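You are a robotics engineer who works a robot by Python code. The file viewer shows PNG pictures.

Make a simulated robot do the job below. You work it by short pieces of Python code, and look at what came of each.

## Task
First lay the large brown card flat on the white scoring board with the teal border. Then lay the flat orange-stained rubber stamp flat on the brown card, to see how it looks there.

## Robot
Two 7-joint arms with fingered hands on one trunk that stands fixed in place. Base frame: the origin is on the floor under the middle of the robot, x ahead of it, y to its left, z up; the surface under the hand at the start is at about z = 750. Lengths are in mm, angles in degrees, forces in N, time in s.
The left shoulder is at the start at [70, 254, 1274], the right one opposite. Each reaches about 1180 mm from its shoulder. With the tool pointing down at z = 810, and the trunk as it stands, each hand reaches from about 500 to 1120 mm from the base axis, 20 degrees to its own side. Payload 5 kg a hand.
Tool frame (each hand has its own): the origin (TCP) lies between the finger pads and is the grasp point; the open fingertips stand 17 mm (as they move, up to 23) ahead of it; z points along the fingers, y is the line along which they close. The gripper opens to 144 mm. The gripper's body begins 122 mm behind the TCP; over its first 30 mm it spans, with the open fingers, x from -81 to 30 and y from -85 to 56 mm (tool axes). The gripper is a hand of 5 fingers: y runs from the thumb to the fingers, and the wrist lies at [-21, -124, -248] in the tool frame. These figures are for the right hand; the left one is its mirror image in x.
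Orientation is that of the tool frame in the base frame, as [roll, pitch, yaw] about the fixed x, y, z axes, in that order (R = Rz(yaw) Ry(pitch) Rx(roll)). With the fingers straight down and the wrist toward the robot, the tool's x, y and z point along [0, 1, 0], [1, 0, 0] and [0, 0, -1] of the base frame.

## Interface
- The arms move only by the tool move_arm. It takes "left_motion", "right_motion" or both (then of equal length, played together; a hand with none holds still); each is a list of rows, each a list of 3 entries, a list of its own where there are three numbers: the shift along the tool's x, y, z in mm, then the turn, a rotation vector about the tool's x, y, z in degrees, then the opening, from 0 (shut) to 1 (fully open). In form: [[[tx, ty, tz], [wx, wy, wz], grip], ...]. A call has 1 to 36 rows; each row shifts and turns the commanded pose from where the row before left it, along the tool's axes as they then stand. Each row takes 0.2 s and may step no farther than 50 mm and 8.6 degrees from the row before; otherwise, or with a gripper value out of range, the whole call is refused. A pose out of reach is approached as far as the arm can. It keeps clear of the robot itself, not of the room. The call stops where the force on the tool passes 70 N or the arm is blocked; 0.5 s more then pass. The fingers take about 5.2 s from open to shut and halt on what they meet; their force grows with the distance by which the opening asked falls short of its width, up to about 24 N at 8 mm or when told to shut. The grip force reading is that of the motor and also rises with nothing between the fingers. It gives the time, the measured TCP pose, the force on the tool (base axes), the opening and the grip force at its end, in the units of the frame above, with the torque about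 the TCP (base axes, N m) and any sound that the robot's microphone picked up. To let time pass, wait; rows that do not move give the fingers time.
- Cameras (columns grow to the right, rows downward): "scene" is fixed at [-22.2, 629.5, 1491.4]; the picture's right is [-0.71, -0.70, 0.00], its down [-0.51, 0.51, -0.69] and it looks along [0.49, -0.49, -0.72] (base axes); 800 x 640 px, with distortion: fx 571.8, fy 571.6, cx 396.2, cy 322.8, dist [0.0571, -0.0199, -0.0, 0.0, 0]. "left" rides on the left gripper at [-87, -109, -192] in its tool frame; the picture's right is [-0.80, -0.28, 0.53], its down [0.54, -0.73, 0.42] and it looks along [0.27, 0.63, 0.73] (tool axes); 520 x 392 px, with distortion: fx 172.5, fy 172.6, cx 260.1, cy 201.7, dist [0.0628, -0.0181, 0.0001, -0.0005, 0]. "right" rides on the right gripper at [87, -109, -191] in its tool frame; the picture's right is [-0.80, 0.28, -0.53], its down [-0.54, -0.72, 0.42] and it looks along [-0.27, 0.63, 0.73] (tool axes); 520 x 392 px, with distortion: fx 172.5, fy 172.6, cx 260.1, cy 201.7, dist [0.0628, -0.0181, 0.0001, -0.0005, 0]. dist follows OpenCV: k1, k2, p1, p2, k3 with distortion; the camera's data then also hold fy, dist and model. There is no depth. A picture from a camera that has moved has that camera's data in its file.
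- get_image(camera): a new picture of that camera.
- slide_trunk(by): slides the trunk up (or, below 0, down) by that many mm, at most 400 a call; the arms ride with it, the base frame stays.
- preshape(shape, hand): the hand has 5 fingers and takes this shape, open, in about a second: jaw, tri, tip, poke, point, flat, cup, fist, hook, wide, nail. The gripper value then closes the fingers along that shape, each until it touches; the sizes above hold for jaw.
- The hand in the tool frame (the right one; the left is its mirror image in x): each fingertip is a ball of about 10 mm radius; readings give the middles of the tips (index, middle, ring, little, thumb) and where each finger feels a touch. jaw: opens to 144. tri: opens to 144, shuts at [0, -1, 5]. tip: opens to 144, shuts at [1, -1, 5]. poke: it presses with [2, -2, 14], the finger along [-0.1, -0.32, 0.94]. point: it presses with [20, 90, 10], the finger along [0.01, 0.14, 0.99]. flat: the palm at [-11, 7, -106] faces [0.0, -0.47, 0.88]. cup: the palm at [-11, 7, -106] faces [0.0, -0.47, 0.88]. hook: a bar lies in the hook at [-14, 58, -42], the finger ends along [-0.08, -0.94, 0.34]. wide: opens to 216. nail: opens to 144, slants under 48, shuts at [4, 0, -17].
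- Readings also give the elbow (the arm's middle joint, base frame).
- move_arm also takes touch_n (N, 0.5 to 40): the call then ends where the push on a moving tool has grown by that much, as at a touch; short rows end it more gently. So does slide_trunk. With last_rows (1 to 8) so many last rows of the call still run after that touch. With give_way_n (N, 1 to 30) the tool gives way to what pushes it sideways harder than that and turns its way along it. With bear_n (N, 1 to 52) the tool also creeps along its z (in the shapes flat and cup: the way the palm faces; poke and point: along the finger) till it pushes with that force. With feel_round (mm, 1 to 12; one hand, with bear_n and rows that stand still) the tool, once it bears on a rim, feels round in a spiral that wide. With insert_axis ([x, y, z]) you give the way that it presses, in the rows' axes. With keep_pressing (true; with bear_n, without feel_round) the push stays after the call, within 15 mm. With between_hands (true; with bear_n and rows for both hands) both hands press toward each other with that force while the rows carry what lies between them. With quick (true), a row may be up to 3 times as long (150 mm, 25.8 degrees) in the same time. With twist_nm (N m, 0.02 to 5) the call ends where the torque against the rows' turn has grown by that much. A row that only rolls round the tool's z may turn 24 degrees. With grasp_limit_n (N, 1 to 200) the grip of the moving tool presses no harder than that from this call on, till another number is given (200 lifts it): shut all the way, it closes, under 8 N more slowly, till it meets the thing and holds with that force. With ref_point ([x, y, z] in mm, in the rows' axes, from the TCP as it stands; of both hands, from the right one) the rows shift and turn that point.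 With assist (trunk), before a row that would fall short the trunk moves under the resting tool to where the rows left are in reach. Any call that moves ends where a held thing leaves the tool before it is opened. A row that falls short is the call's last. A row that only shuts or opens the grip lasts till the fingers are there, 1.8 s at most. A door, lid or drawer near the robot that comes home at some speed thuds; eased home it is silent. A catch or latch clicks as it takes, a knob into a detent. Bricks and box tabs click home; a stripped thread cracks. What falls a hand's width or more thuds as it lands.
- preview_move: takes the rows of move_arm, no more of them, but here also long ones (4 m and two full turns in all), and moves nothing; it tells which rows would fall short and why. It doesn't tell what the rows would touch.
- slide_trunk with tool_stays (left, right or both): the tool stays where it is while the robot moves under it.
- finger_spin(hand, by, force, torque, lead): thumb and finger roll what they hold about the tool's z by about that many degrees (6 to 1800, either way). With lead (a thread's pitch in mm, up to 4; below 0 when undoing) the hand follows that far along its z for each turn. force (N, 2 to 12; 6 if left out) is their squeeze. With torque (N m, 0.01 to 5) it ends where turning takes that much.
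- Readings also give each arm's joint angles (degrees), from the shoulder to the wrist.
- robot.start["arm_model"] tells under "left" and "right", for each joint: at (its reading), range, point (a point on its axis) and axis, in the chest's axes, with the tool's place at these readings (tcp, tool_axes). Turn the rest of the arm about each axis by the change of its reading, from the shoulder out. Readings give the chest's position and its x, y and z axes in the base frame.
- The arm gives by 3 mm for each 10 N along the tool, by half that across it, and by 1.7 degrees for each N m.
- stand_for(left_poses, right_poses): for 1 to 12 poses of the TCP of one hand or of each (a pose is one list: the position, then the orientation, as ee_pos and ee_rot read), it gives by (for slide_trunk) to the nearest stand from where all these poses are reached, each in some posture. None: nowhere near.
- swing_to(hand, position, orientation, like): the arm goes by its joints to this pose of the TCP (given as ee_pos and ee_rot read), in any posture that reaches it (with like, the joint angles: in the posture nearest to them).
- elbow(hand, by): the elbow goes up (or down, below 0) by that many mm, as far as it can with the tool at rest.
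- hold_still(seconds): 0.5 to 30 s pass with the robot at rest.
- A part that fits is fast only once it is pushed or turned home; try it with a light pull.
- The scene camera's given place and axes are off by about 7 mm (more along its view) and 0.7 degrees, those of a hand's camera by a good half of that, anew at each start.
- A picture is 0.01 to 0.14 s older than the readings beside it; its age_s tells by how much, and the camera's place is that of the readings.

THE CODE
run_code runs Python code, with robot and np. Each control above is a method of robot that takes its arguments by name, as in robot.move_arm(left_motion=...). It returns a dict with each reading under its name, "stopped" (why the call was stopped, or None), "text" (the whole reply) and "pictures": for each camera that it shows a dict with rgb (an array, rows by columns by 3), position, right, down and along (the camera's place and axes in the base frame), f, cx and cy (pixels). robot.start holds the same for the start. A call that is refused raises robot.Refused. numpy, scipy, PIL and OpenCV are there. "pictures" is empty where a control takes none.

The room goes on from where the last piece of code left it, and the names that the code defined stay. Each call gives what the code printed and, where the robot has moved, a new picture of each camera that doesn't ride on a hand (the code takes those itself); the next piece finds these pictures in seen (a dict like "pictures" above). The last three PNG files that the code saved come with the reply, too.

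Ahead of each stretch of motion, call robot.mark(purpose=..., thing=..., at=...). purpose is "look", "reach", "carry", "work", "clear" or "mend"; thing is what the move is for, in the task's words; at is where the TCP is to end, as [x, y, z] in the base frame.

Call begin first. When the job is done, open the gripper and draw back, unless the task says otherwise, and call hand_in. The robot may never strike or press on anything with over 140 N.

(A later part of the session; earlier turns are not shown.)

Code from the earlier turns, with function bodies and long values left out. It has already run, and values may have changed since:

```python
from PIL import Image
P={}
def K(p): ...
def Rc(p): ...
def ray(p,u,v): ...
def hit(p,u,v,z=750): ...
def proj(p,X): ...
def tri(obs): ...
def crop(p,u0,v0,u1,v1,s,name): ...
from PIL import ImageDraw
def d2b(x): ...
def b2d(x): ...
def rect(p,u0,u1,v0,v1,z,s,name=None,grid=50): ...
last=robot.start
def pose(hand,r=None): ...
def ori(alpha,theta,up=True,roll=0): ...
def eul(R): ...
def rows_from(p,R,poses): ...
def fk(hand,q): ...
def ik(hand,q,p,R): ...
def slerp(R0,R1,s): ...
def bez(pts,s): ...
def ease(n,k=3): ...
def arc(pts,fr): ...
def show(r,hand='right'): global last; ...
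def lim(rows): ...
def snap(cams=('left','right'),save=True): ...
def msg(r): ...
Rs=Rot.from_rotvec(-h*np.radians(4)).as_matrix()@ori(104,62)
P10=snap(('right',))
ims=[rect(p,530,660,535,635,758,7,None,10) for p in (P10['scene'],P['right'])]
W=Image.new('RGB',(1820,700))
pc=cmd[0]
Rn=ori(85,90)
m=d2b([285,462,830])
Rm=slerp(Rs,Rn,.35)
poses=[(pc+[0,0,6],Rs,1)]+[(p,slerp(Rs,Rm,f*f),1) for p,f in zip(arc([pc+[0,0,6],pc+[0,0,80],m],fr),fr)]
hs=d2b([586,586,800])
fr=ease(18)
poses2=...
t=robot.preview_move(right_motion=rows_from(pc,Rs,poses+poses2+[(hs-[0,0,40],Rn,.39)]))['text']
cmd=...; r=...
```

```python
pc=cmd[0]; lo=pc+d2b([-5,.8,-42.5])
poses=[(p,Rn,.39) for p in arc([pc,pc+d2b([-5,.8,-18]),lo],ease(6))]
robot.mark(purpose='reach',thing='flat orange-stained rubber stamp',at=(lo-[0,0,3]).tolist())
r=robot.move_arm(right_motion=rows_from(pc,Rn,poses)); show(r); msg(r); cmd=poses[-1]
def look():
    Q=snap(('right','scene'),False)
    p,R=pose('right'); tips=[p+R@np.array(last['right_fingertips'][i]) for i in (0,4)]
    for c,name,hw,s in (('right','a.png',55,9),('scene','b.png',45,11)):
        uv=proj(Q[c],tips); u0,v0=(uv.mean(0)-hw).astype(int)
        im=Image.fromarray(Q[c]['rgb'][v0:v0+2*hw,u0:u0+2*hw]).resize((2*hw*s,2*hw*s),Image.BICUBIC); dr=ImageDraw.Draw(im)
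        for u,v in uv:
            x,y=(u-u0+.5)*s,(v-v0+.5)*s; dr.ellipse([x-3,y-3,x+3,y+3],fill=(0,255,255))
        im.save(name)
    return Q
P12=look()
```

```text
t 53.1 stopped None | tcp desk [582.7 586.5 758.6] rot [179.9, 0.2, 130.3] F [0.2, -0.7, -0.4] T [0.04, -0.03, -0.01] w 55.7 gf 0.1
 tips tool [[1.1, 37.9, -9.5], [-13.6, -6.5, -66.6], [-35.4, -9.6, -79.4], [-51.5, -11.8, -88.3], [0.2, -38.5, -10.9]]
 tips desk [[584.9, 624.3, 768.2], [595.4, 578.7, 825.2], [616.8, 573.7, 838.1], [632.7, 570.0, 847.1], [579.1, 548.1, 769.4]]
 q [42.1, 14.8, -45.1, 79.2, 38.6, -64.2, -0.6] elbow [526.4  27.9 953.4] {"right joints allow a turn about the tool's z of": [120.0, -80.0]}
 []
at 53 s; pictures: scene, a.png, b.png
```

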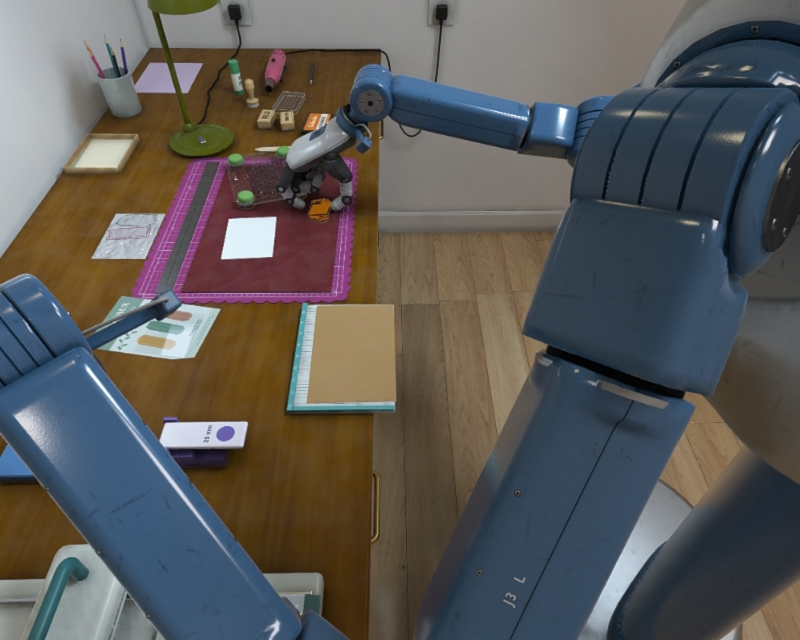

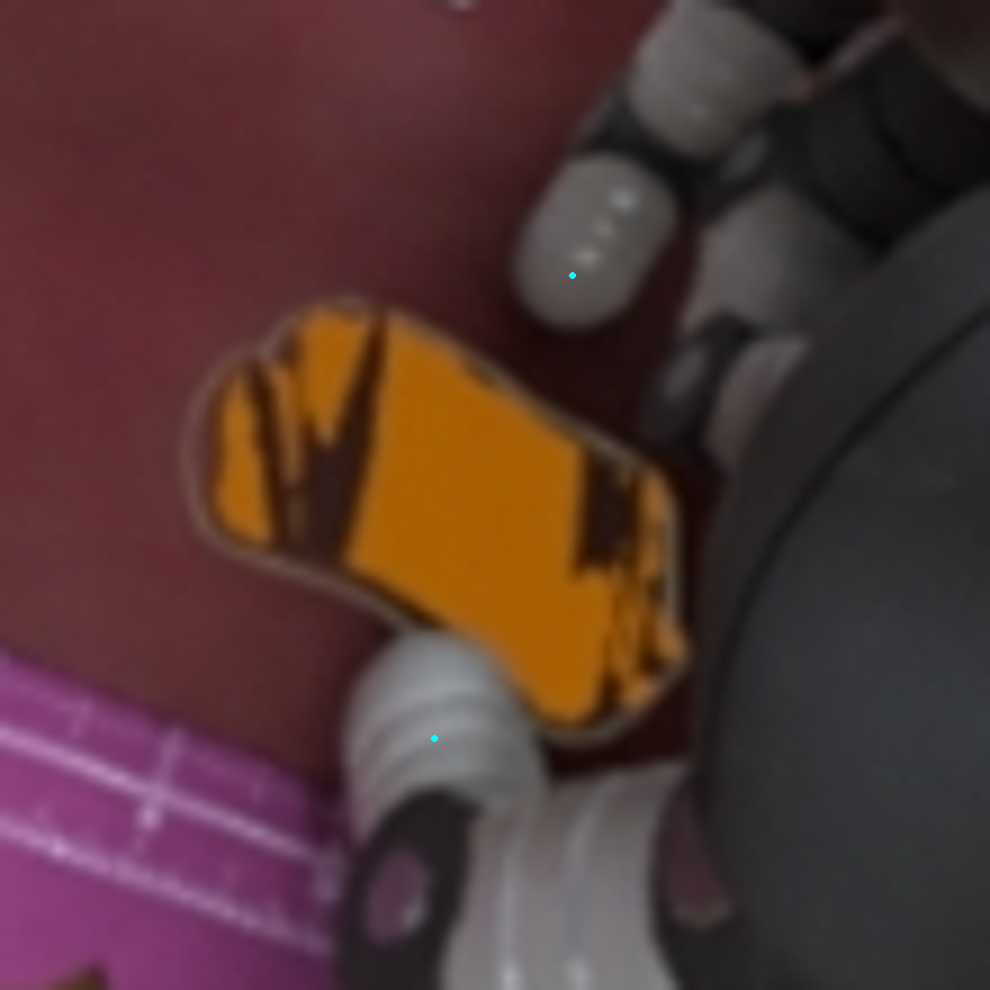

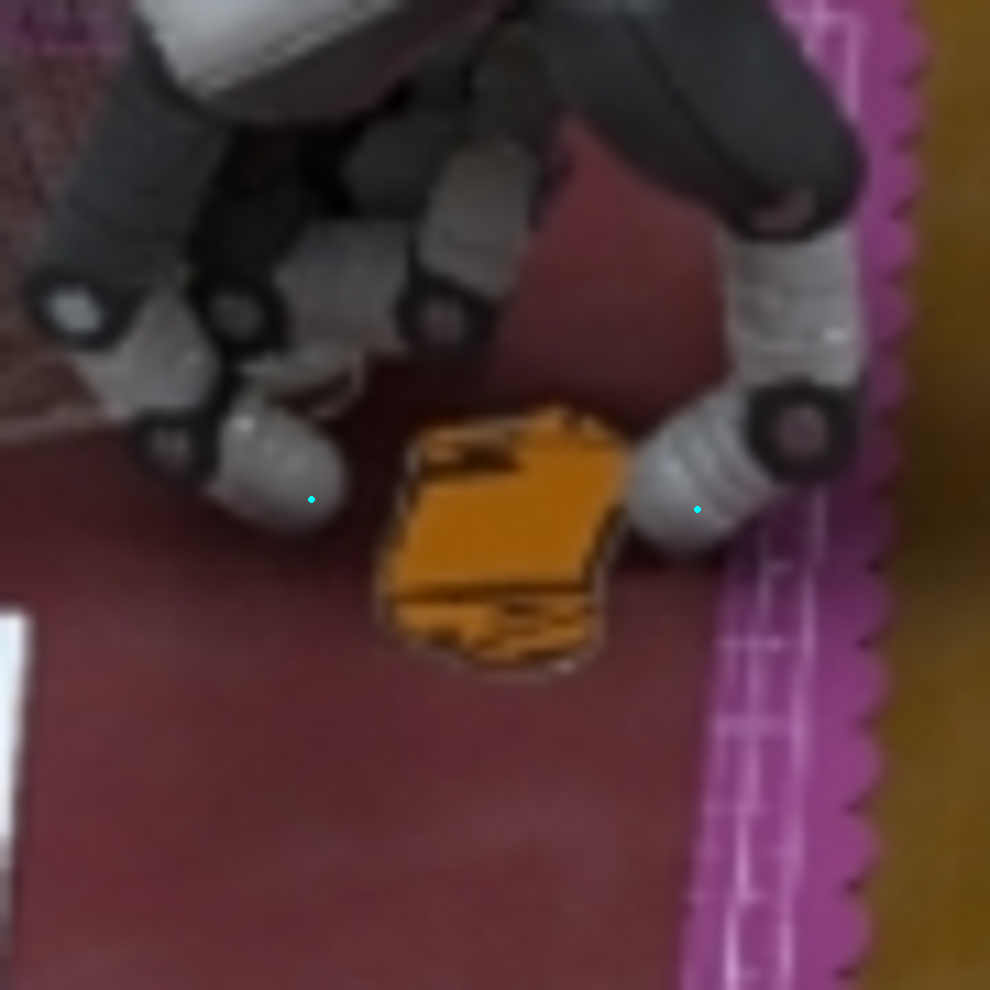

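```python
z0=[0,0,0]
robot.mark(purpose='reach',thing='flat orange-stained rubber stamp',at=d2b([582.5,586.5,750]).tolist())
r=robot.move_arm(right_motion=[[[0,0,1.5],z0,.36],[[0,0,1.5],z0,.33],[[0,0,.5],z0,.33]]); show(r)
r=robot.move_arm(right_motion=[[z0,z0,.33]]*8,bear_n=3); show(r); msg(r)
P13=look()
```

```text
t 54.2 stopped None | tcp desk [582.9 585.1 755.5] rot [179.9, 0.2, 130.3] F [0.8, 0.7, -0.4] T [-0.02, 0.0, 0.02] w 51.4 gf 4.0
 tips tool [[1.8, 33.2, -13.2], [-12.9, -5.4, -66.9], [-35.8, -9.6, -78.2], [-51.5, -11.8, -88.3], [0.9, -34.6, -13.3]]
 tips desk [[584.0, 618.3, 768.8], [595.0, 578.5, 822.4], [617.4, 572.3, 833.8], [632.9, 568.7, 844.0], [578.9, 550.7, 768.7]]
 q [41.9, 14.8, -45.1, 79.2, 38.5, -63.8, -0.7] elbow [526.7  29.2 950.1] {"right joints allow a turn about the tool's z of": [120.0, -80.0]}
t 55.9 stopped None | tcp desk [584.1 584.2 749.5] rot [179.7, 0.0, 130.1] F [0.4, 0.2, 3.4] T [0.09, -0.07, -0.01] w 44.7 gf 0.2
 tips tool [[1.8, 34.0, -15.6], [-12.9, -5.4, -66.9], [-35.3, -10.0, -78.3], [-51.1, -10.9, -87.7], [1.5, -35.7, -17.4]]
 tips desk [[585.4, 618.1, 765.3], [596.4, 577.3, 816.4], [618.3, 570.6, 827.7], [634.0, 568.2, 837.1], [579.3, 548.7, 766.7]]
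 q [41.6, 14.7, -45.2, 78.6, 38.4, -63.0, -1.0] elbow [527.1  29.2 948.7] {'left_mean force': [0.03, -0.07, -0.04], 'right_mean force': [0.24, 0.08, 0.89], 'right_touch': [[7.0, 29.0, -6.1], None, None, None, None], "right joints allow a turn about the tool's z of": [120.0, -80.0]}
 []
at 56 s; pictures: scene, a.png, b.png
```

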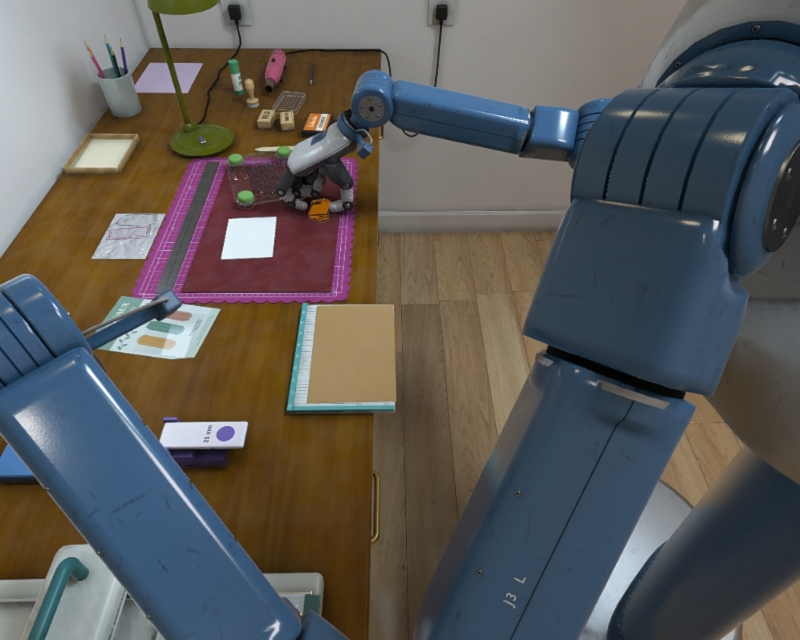

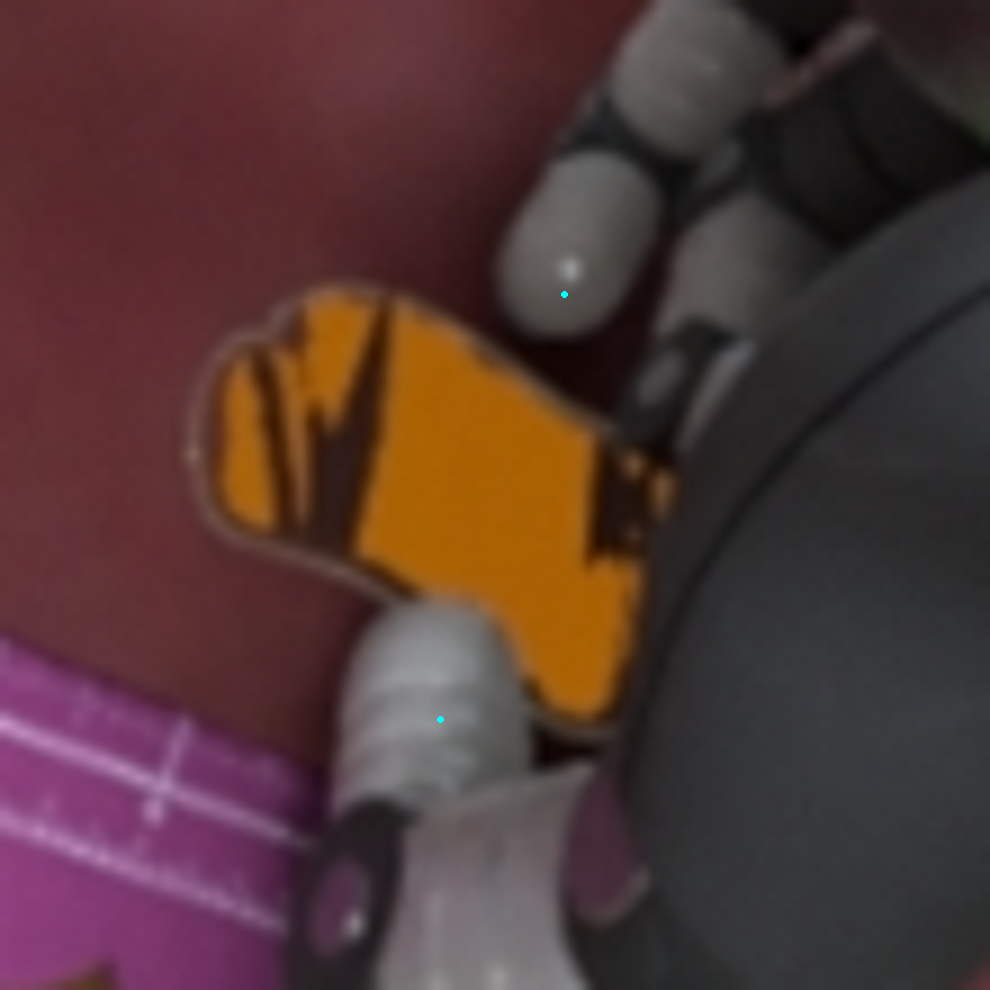

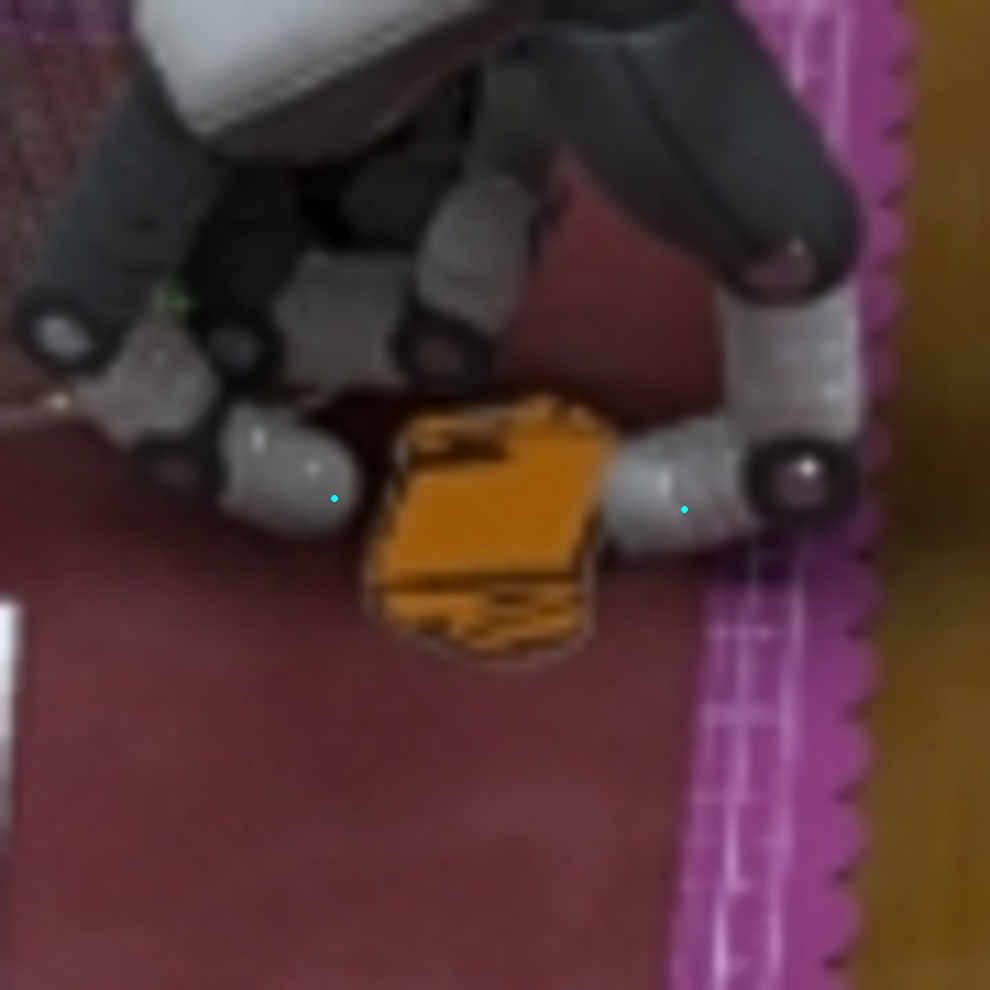

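```python
r=robot.move_arm(right_motion=[[[0,.4,.3],[-.8,0,0],.33]]*2+[[z0,z0,.33]]*2,bear_n=3); show(r); msg(r)
```

```text
t 56.9 stopped None | tcp desk [584.  584.5 749.3] rot [178.3, -0.1, 130.1] F [-0.2, -1.0, 4.4] T [0.04, -0.06, -0.04] w 45.0 gf 0.0
 tips tool [[1.8, 34.0, -15.6], [-12.9, -5.4, -66.9], [-35.3, -10.0, -78.3], [-51.1, -10.9, -87.7], [1.5, -35.7, -17.4]]
 tips desk [[585.3, 618.0, 765.9], [596.3, 575.9, 816.0], [618.1, 569.0, 827.2], [633.8, 566.3, 836.5], [579.2, 548.6, 765.6]]
 q [40.8, 15.1, -44.8, 79.3, 38.3, -61.6, -1.1] elbow [526.   22.2 946.6] {'left_mean force': [-0.11, 0.07, 0.09], 'right_mean force': [0.14, -1.03, 4.63], 'right_touch': [[6.7, 28.8, -4.6], None, None, None, [-0.2, -32.2, -7.2]], "right joints allow a turn about the tool's z of": [120.0, -80.0]}
 []
at 57 s; pictures: scene
```

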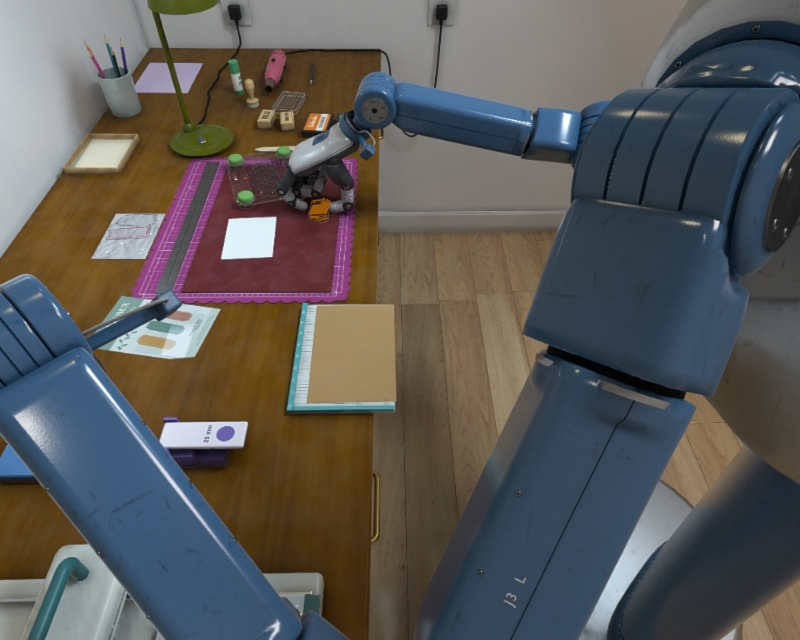

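```python
r=robot.move_arm(right_motion=[[z0,z0,0]]*4,bear_n=3,grasp_limit_n=5); show(r); msg(r)
P14=look()
```

```text
t 58.5 stopped None | tcp desk [584.1 584.5 749.4] rot [178.1, -0.1, 130.1] F [1.3, -0.2, 3.2] T [0.05, -0.01, 0.01] w 40.9 gf 5.4
 tips tool [[3.2, 30.8, -16.1], [-13.3, -4.7, -79.9], [-35.1, -8.6, -89.9], [-51.1, -8.0, -98.2], [3.2, -32.8, -18.1]]
 tips desk [[583.7, 614.9, 766.5], [596.8, 575.9, 829.1], [618.2, 569.7, 838.9], [634.1, 568.6, 847.2], [577.9, 551.5, 766.4]]
 q [40.8, 15.1, -44.8, 79.4, 38.3, -61.6, -1.1] elbow [523.2  20.6 942.4] {'left_mean force': [0.16, -0.14, -0.25], 'right_mean force': [1.3, 0.72, 2.74], 'right_touch': [[1.4, 25.0, -6.6], None, None, None, [-2.6, -25.2, -6.2]], "right joints allow a turn about the tool's z of": [120.0, -80.0]}
 []
at 59 s; pictures: scene, a.png, b.png
```

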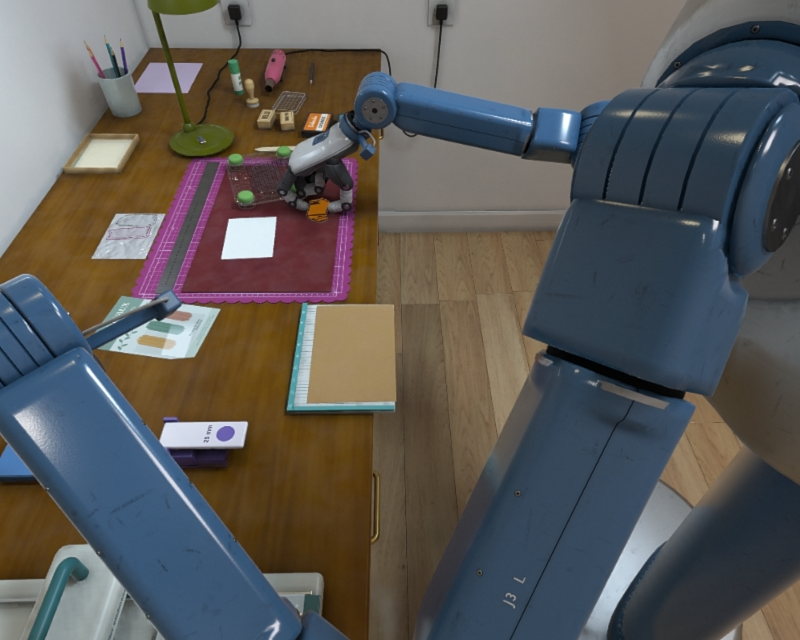

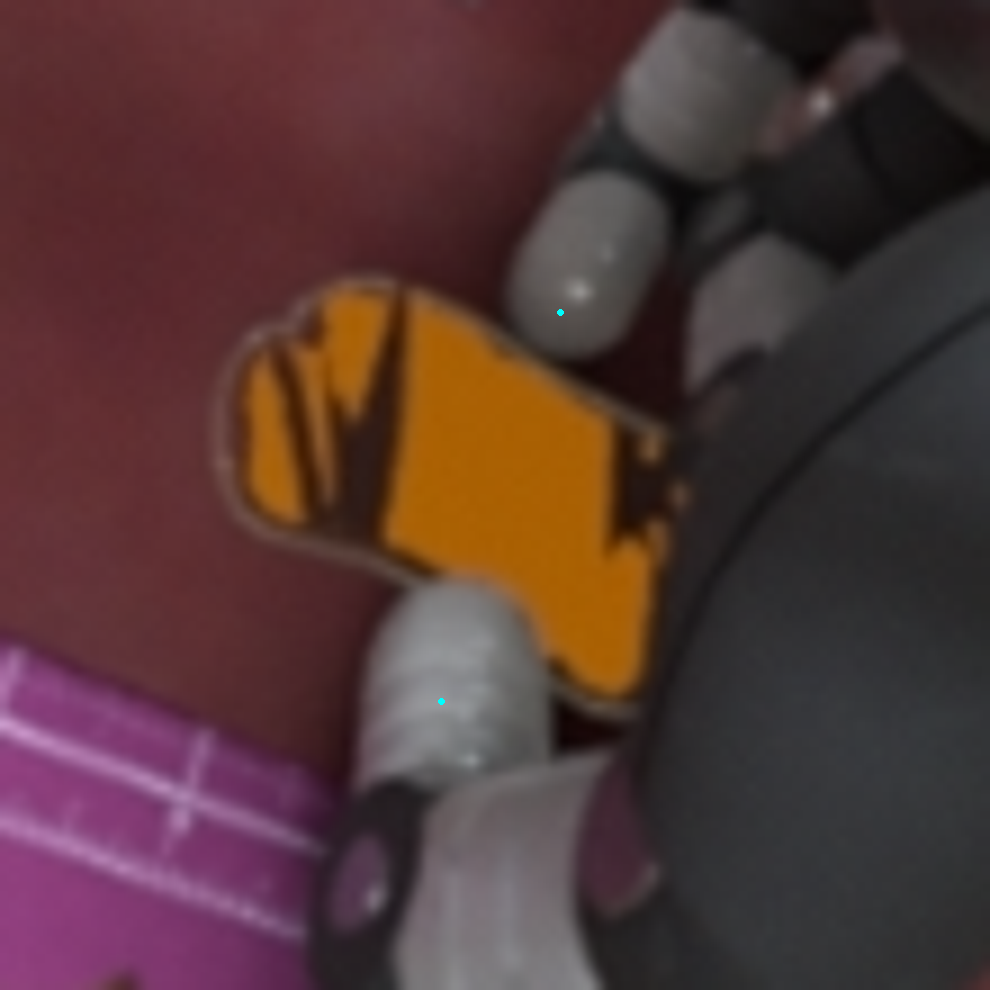

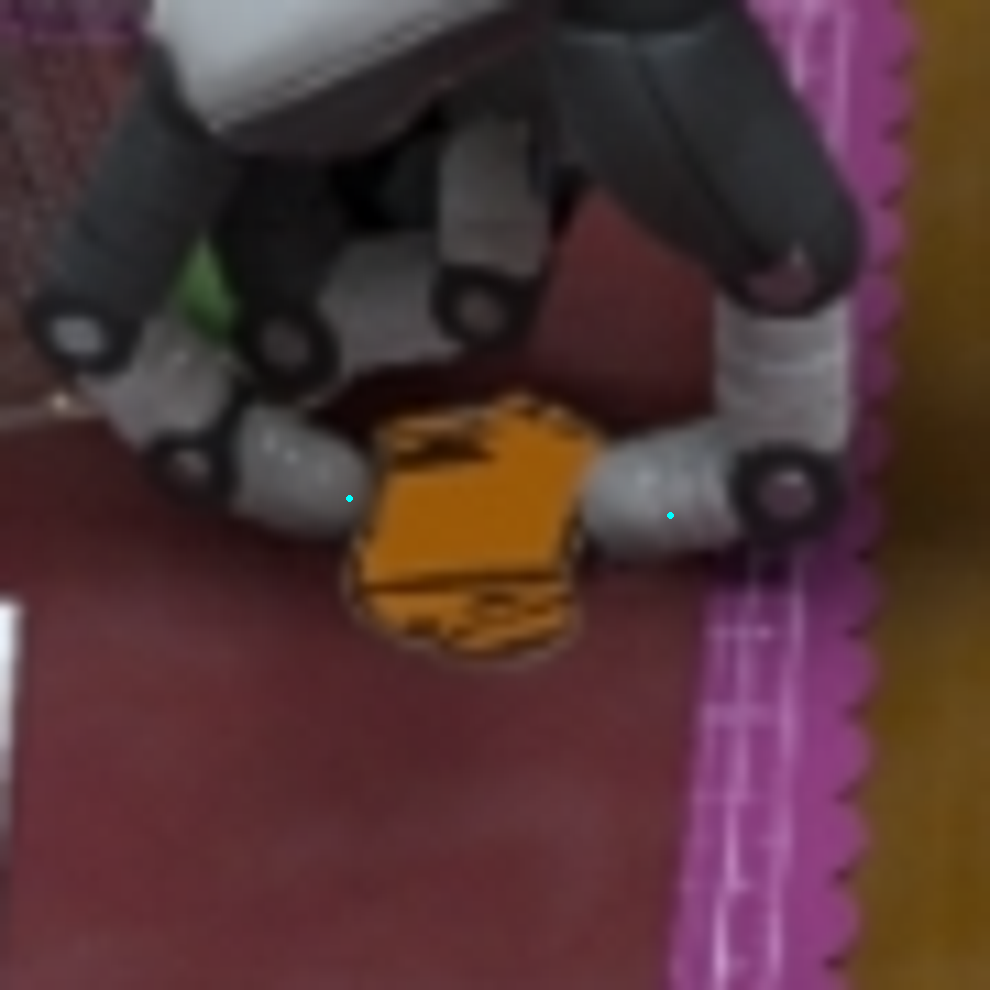

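```python
p0,R0=pose('right'); grasp_pose=(p0,R0)
poses=[(p0+[0,0,dz],R0,0) for dz in [4,11,19,27,34]]
robot.mark(purpose='carry',thing='flat orange-stained rubber stamp',at=d2b([176,507,751]).tolist())
r=robot.move_arm(right_motion=rows_from(p0,R0,poses)); show(r); msg(r)
P15=look()
```

```text
t 59.8 stopped None | tcp desk [582.4 585.  783.3] rot [178.4, 0.1, 130.1] F [0.7, 0.1, 0.4] T [-0.02, 0.01, 0.01] w 40.9 gf 5.1
 tips tool [[3.2, 30.8, -16.1], [-12.7, -4.4, -81.1], [-35.8, -7.7, -90.4], [-52.2, -8.5, -97.6], [3.2, -32.8, -18.1]]
 tips desk [[581.9, 615.5, 800.2], [594.2, 577.2, 864.3], [616.9, 571.5, 873.5], [633.1, 569.0, 880.7], [576.1, 552.1, 800.5]]
 q [42.2, 15.5, -44.2, 82.1, 38.7, -65.0, 0.3] elbow [534.1  27.2 954.1] {'right_touch': [[-4.0, 25.4, -7.5], None, None, None, [-3.2, -23.2, -7.1]], "right joints allow a turn about the tool's z of": [120.0, -90.0]}
 []
at 60 s; pictures: scene, a.png, b.png
```

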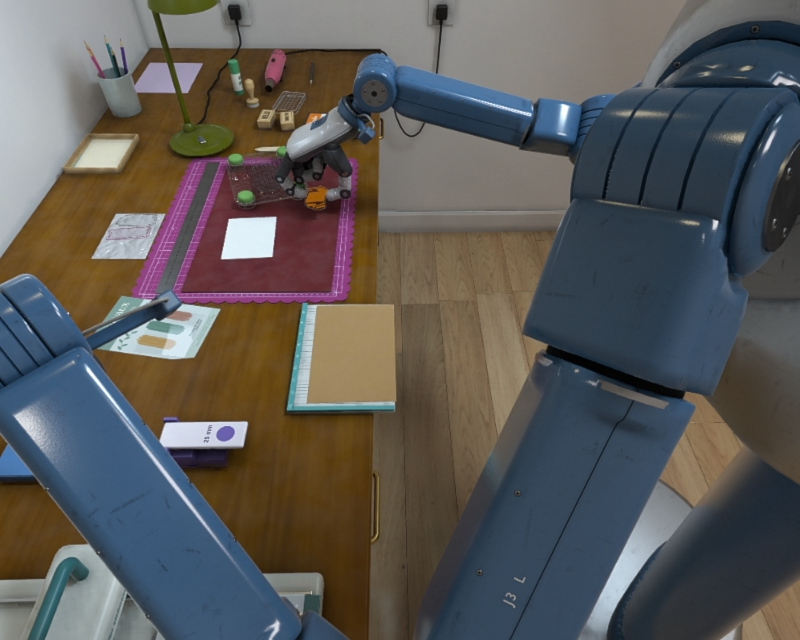

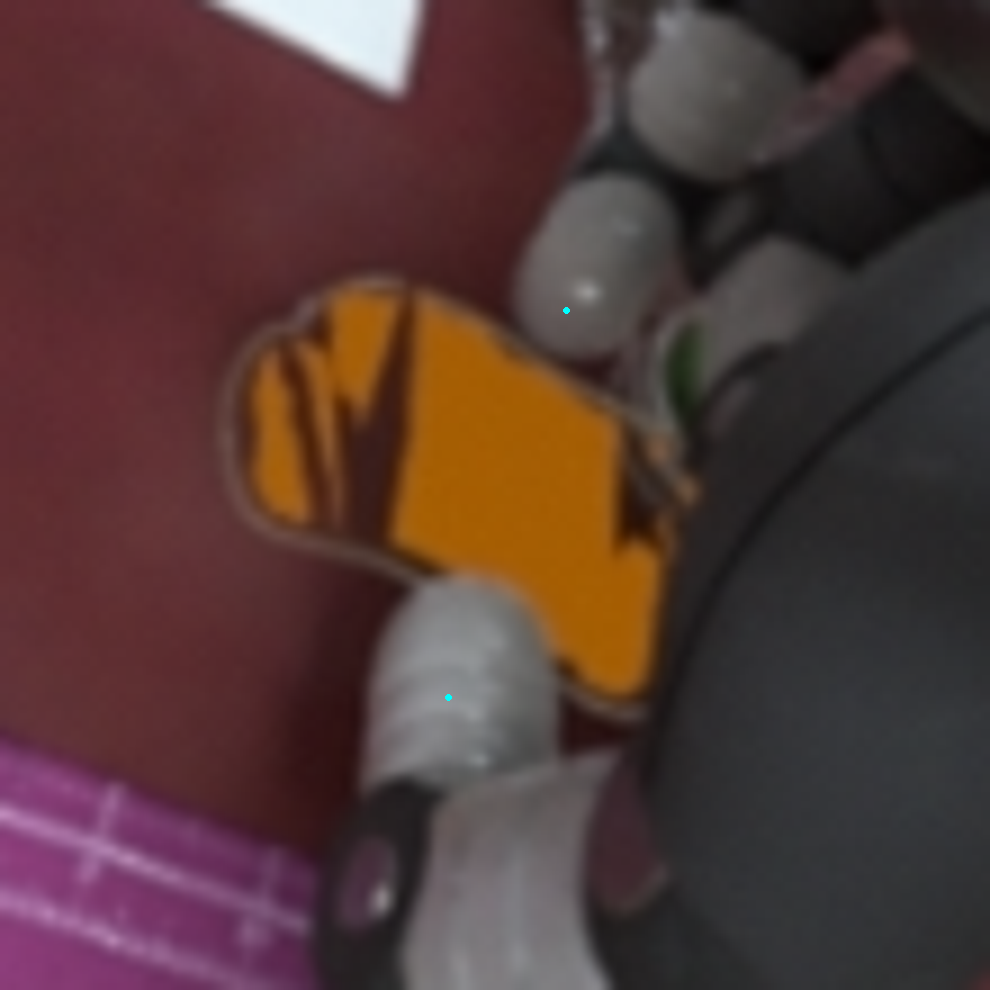

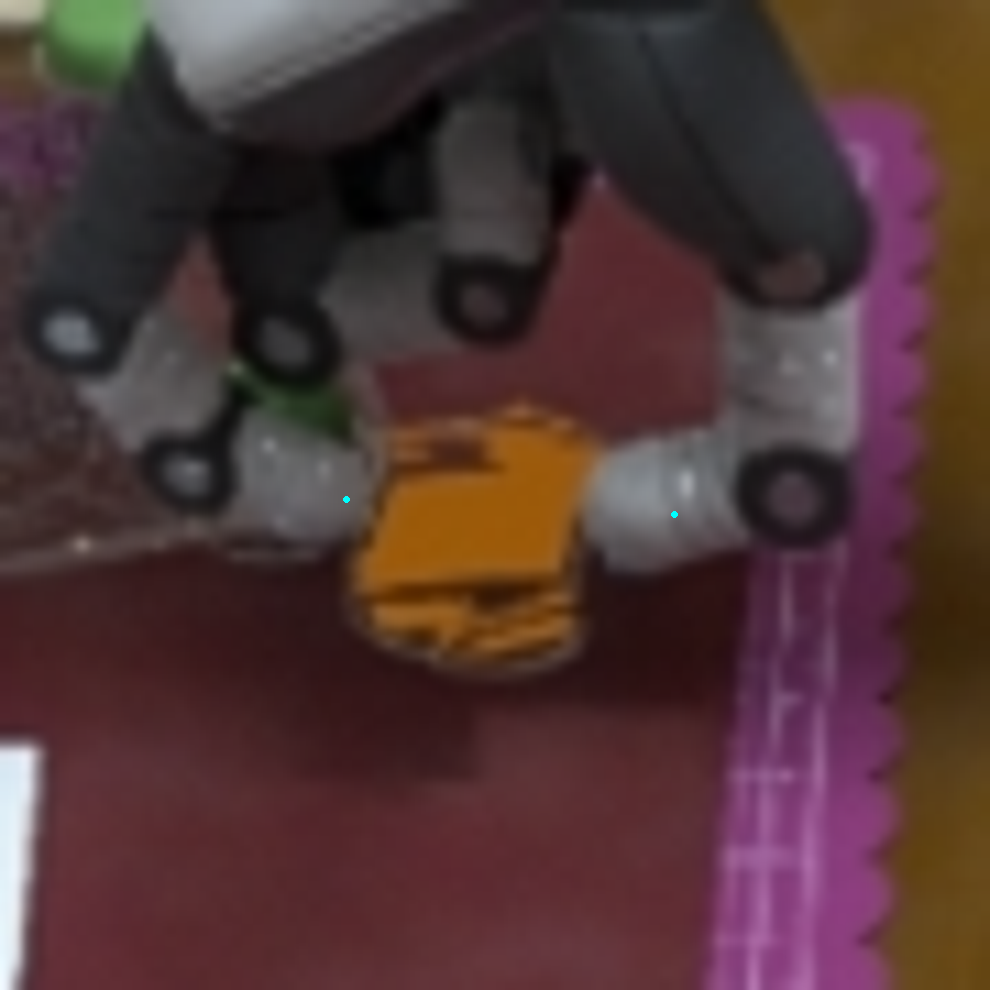

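```python
p0,R0=pose('right'); e=d2b([178,509,757])
poses=[(p,R0,0) for p in arc([p0,p0+d2b([-60,-10,30]),e+d2b([10,2,65]),e],ease(22,5))]
rows=rows_from(p0,R0,poses); print(lim(rows))
t=robot.preview_move(right_motion=rows)['text']; print(t)
if 'every row is in reach' in t:
    robot.mark(purpose='carry',thing='flat orange-stained rubber stamp',at=d2b([178,509,751]).tolist())
    r=robot.move_arm(right_motion=rows); show(r); msg(r)
    P16=look()
```

```text
(np.float64(24.58571114676088), np.float64(0.0))
every row is in reach
right fingertips at the last pose, as now bent (base frame): [[506.0, 259.0, 773.0], [488.0, 223.0, 836.0], [500.0, 202.0, 845.0], [510.0, 190.0, 853.0], [458.0, 218.0, 773.0]]
t 64.6 stopped None | tcp desk [179.3 509.4 756.7] rot [178.5, 0.0, 130.1] F [-0.1, 0.7, 0.1] T [0.02, 0.04, -0.01] w 40.9 gf 5.4
 tips tool [[3.2, 30.8, -16.1], [-13.2, -5.0, -81.5], [-35.8, -7.7, -90.4], [-52.2, -8.5, -97.6], [3.2, -32.8, -18.1]]
 tips desk [[178.8, 539.9, 773.6], [191.7, 501.1, 838.0], [214.0, 496.1, 846.9], [230.2, 493.6, 854.0], [173.0, 476.5, 773.9]]
 q [22.8, 3.6, -64.7, 110.2, 4.1, -81.7, 30.2] elbow [362.5   9.6 850.2] {'right_touch': [[-4.0, 24.7, -6.6], None, None, None, [-2.5, -24.6, -7.2]], "right joints allow a turn about the tool's z of": [30.0, -230.0]}
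 []
at 65 s; pictures: scene, a.png, b.png
```

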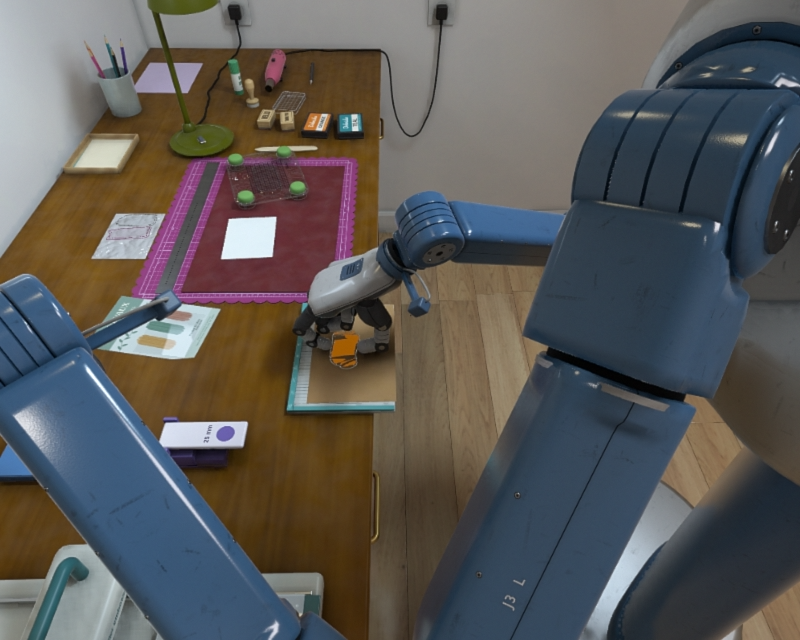

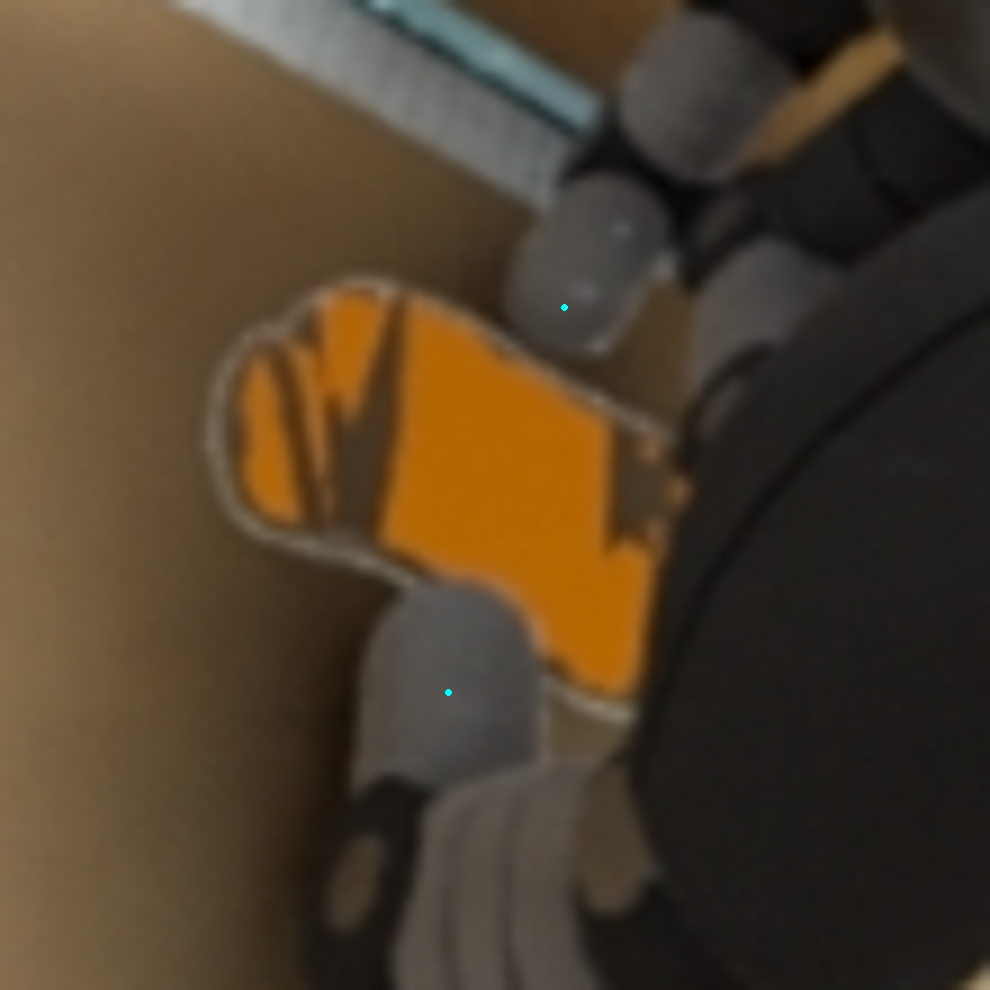

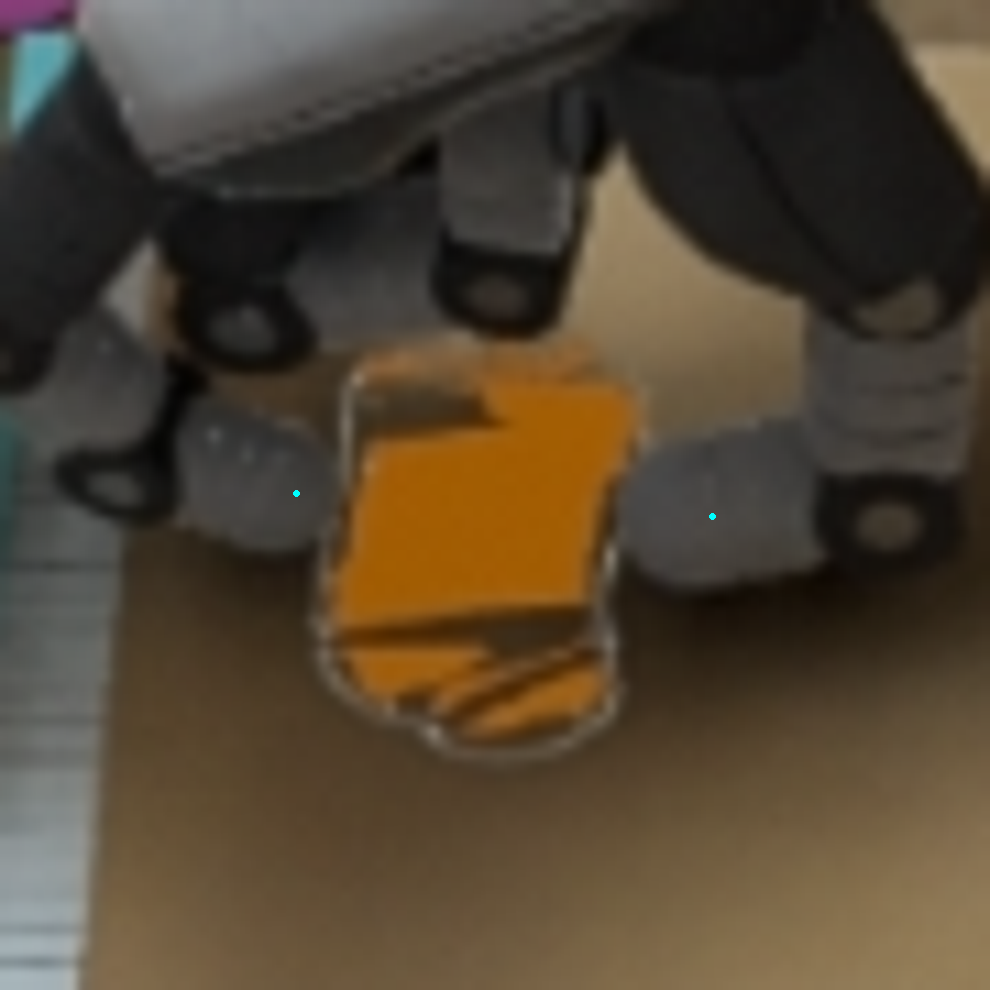

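```python
p0,R0=pose('right')
poses=[(p0-[0,0,dz],R0,0) for dz in [2,3.5,4.6,5.4,5.4,5.4]]
r=robot.move_arm(right_motion=rows_from(p0,R0,poses),touch_n=1.5); show(r); msg(r)
```

```text
t 66.1 stopped stopped in row 5 (right hand): the force on the tool changed by as much as was asked; the commanded pose now lies on the row's line, as far along as the tool got | tcp desk [179.6 510.  750.9] rot [178.4, 0.0, 130.1] F [0.3, 0.3, 0.9] T [0.03, -0.02, -0.04] w 40.9 gf 5.0
 tips tool [[3.2, 30.8, -16.1], [-13.2, -5.0, -81.5], [-35.8, -7.7, -90.4], [-52.2, -8.5, -97.6], [3.2, -32.8, -18.1]]
 tips desk [[179.2, 540.5, 767.9], [192.1, 501.6, 832.2], [214.3, 496.6, 841.0], [230.6, 494.1, 848.2], [173.4, 477.1, 768.1]]
 q [22.7, 3.8, -64.7, 109.8, 4.0, -81.0, 30.2] elbow [366.7   6.7 848.8] {'right_touch': [[-3.1, 24.7, -7.0], None, None, None, [-2.5, -23.4, -7.5]], "right joints allow a turn about the tool's z of": [30.0, -230.0], 'stopped in row 5 (right hand)': "the force on the tool changed by as much as was asked; the commanded pose now lies on the row's line, as far along as the tool got"}
 ["stopped in row 5 (right hand): the force on the tool changed by as much as was asked; the commanded pose now lies on the row's line, as far along as the tool got"]
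at 66 s; pictures: scene
```

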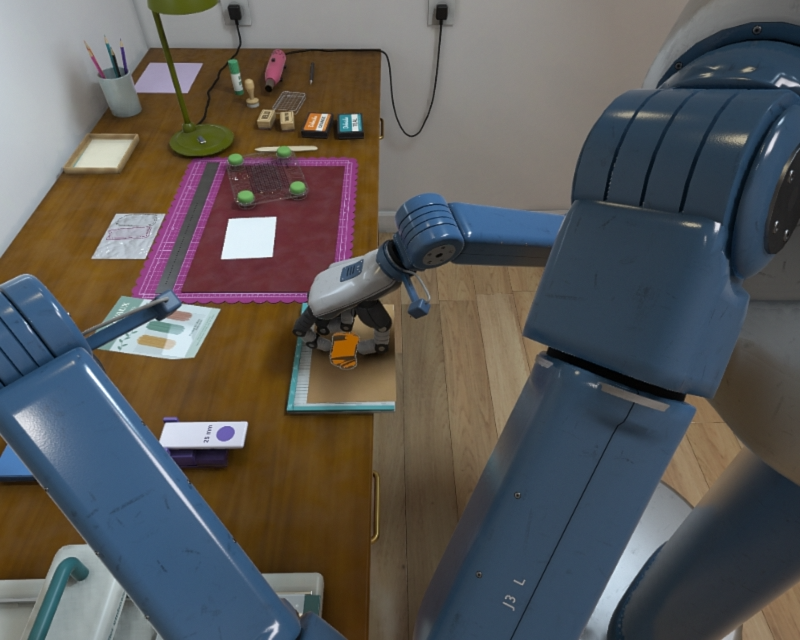

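```python
p0,R0=pose('right')
robot.mark(purpose='clear',thing='flat orange-stained rubber stamp',at=d2b([250,470,900]).tolist())
poses=[(p0+[0,0,.7],R0,.31),(p0+[0,0,.7],R0,.34),(p0+[0,0,2.5],R0,.365),(p0+[0,0,5],R0,.385),(p0+[0,0,8],R0,.385)]
r=robot.move_arm(right_motion=rows_from(p0,R0,poses)); show(r); msg(r)
P17=look()
```

```text
t 68.0 stopped None | tcp desk [179.  509.4 760.9] rot [178.4, 0.0, 130.2] F [-0.4, 1.0, 2.6] T [-0.06, 0.07, -0.02] w 55.3 gf 0.1
 tips tool [[-0.4, 38.4, -9.0], [-12.2, -5.0, -67.0], [-34.9, -10.2, -78.0], [-50.3, -11.5, -88.2], [-1.5, -38.7, -11.1]]
 tips desk [[182.8, 547.3, 771.0], [190.5, 501.4, 827.7], [212.6, 493.9, 838.6], [227.8, 491.0, 848.7], [177.0, 470.4, 770.9]]
 q [23.0, 3.5, -64.4, 110.6, 4.4, -82.2, 30.0] elbow [366.3   7.7 849.7] {'right_touch': [None, None, None, None, [-5.4, -35.2, 2.6]], "right joints allow a turn about the tool's z of": [30.0, -230.0]}
 []
at 68 s; pictures: scene, a.png, b.png
```

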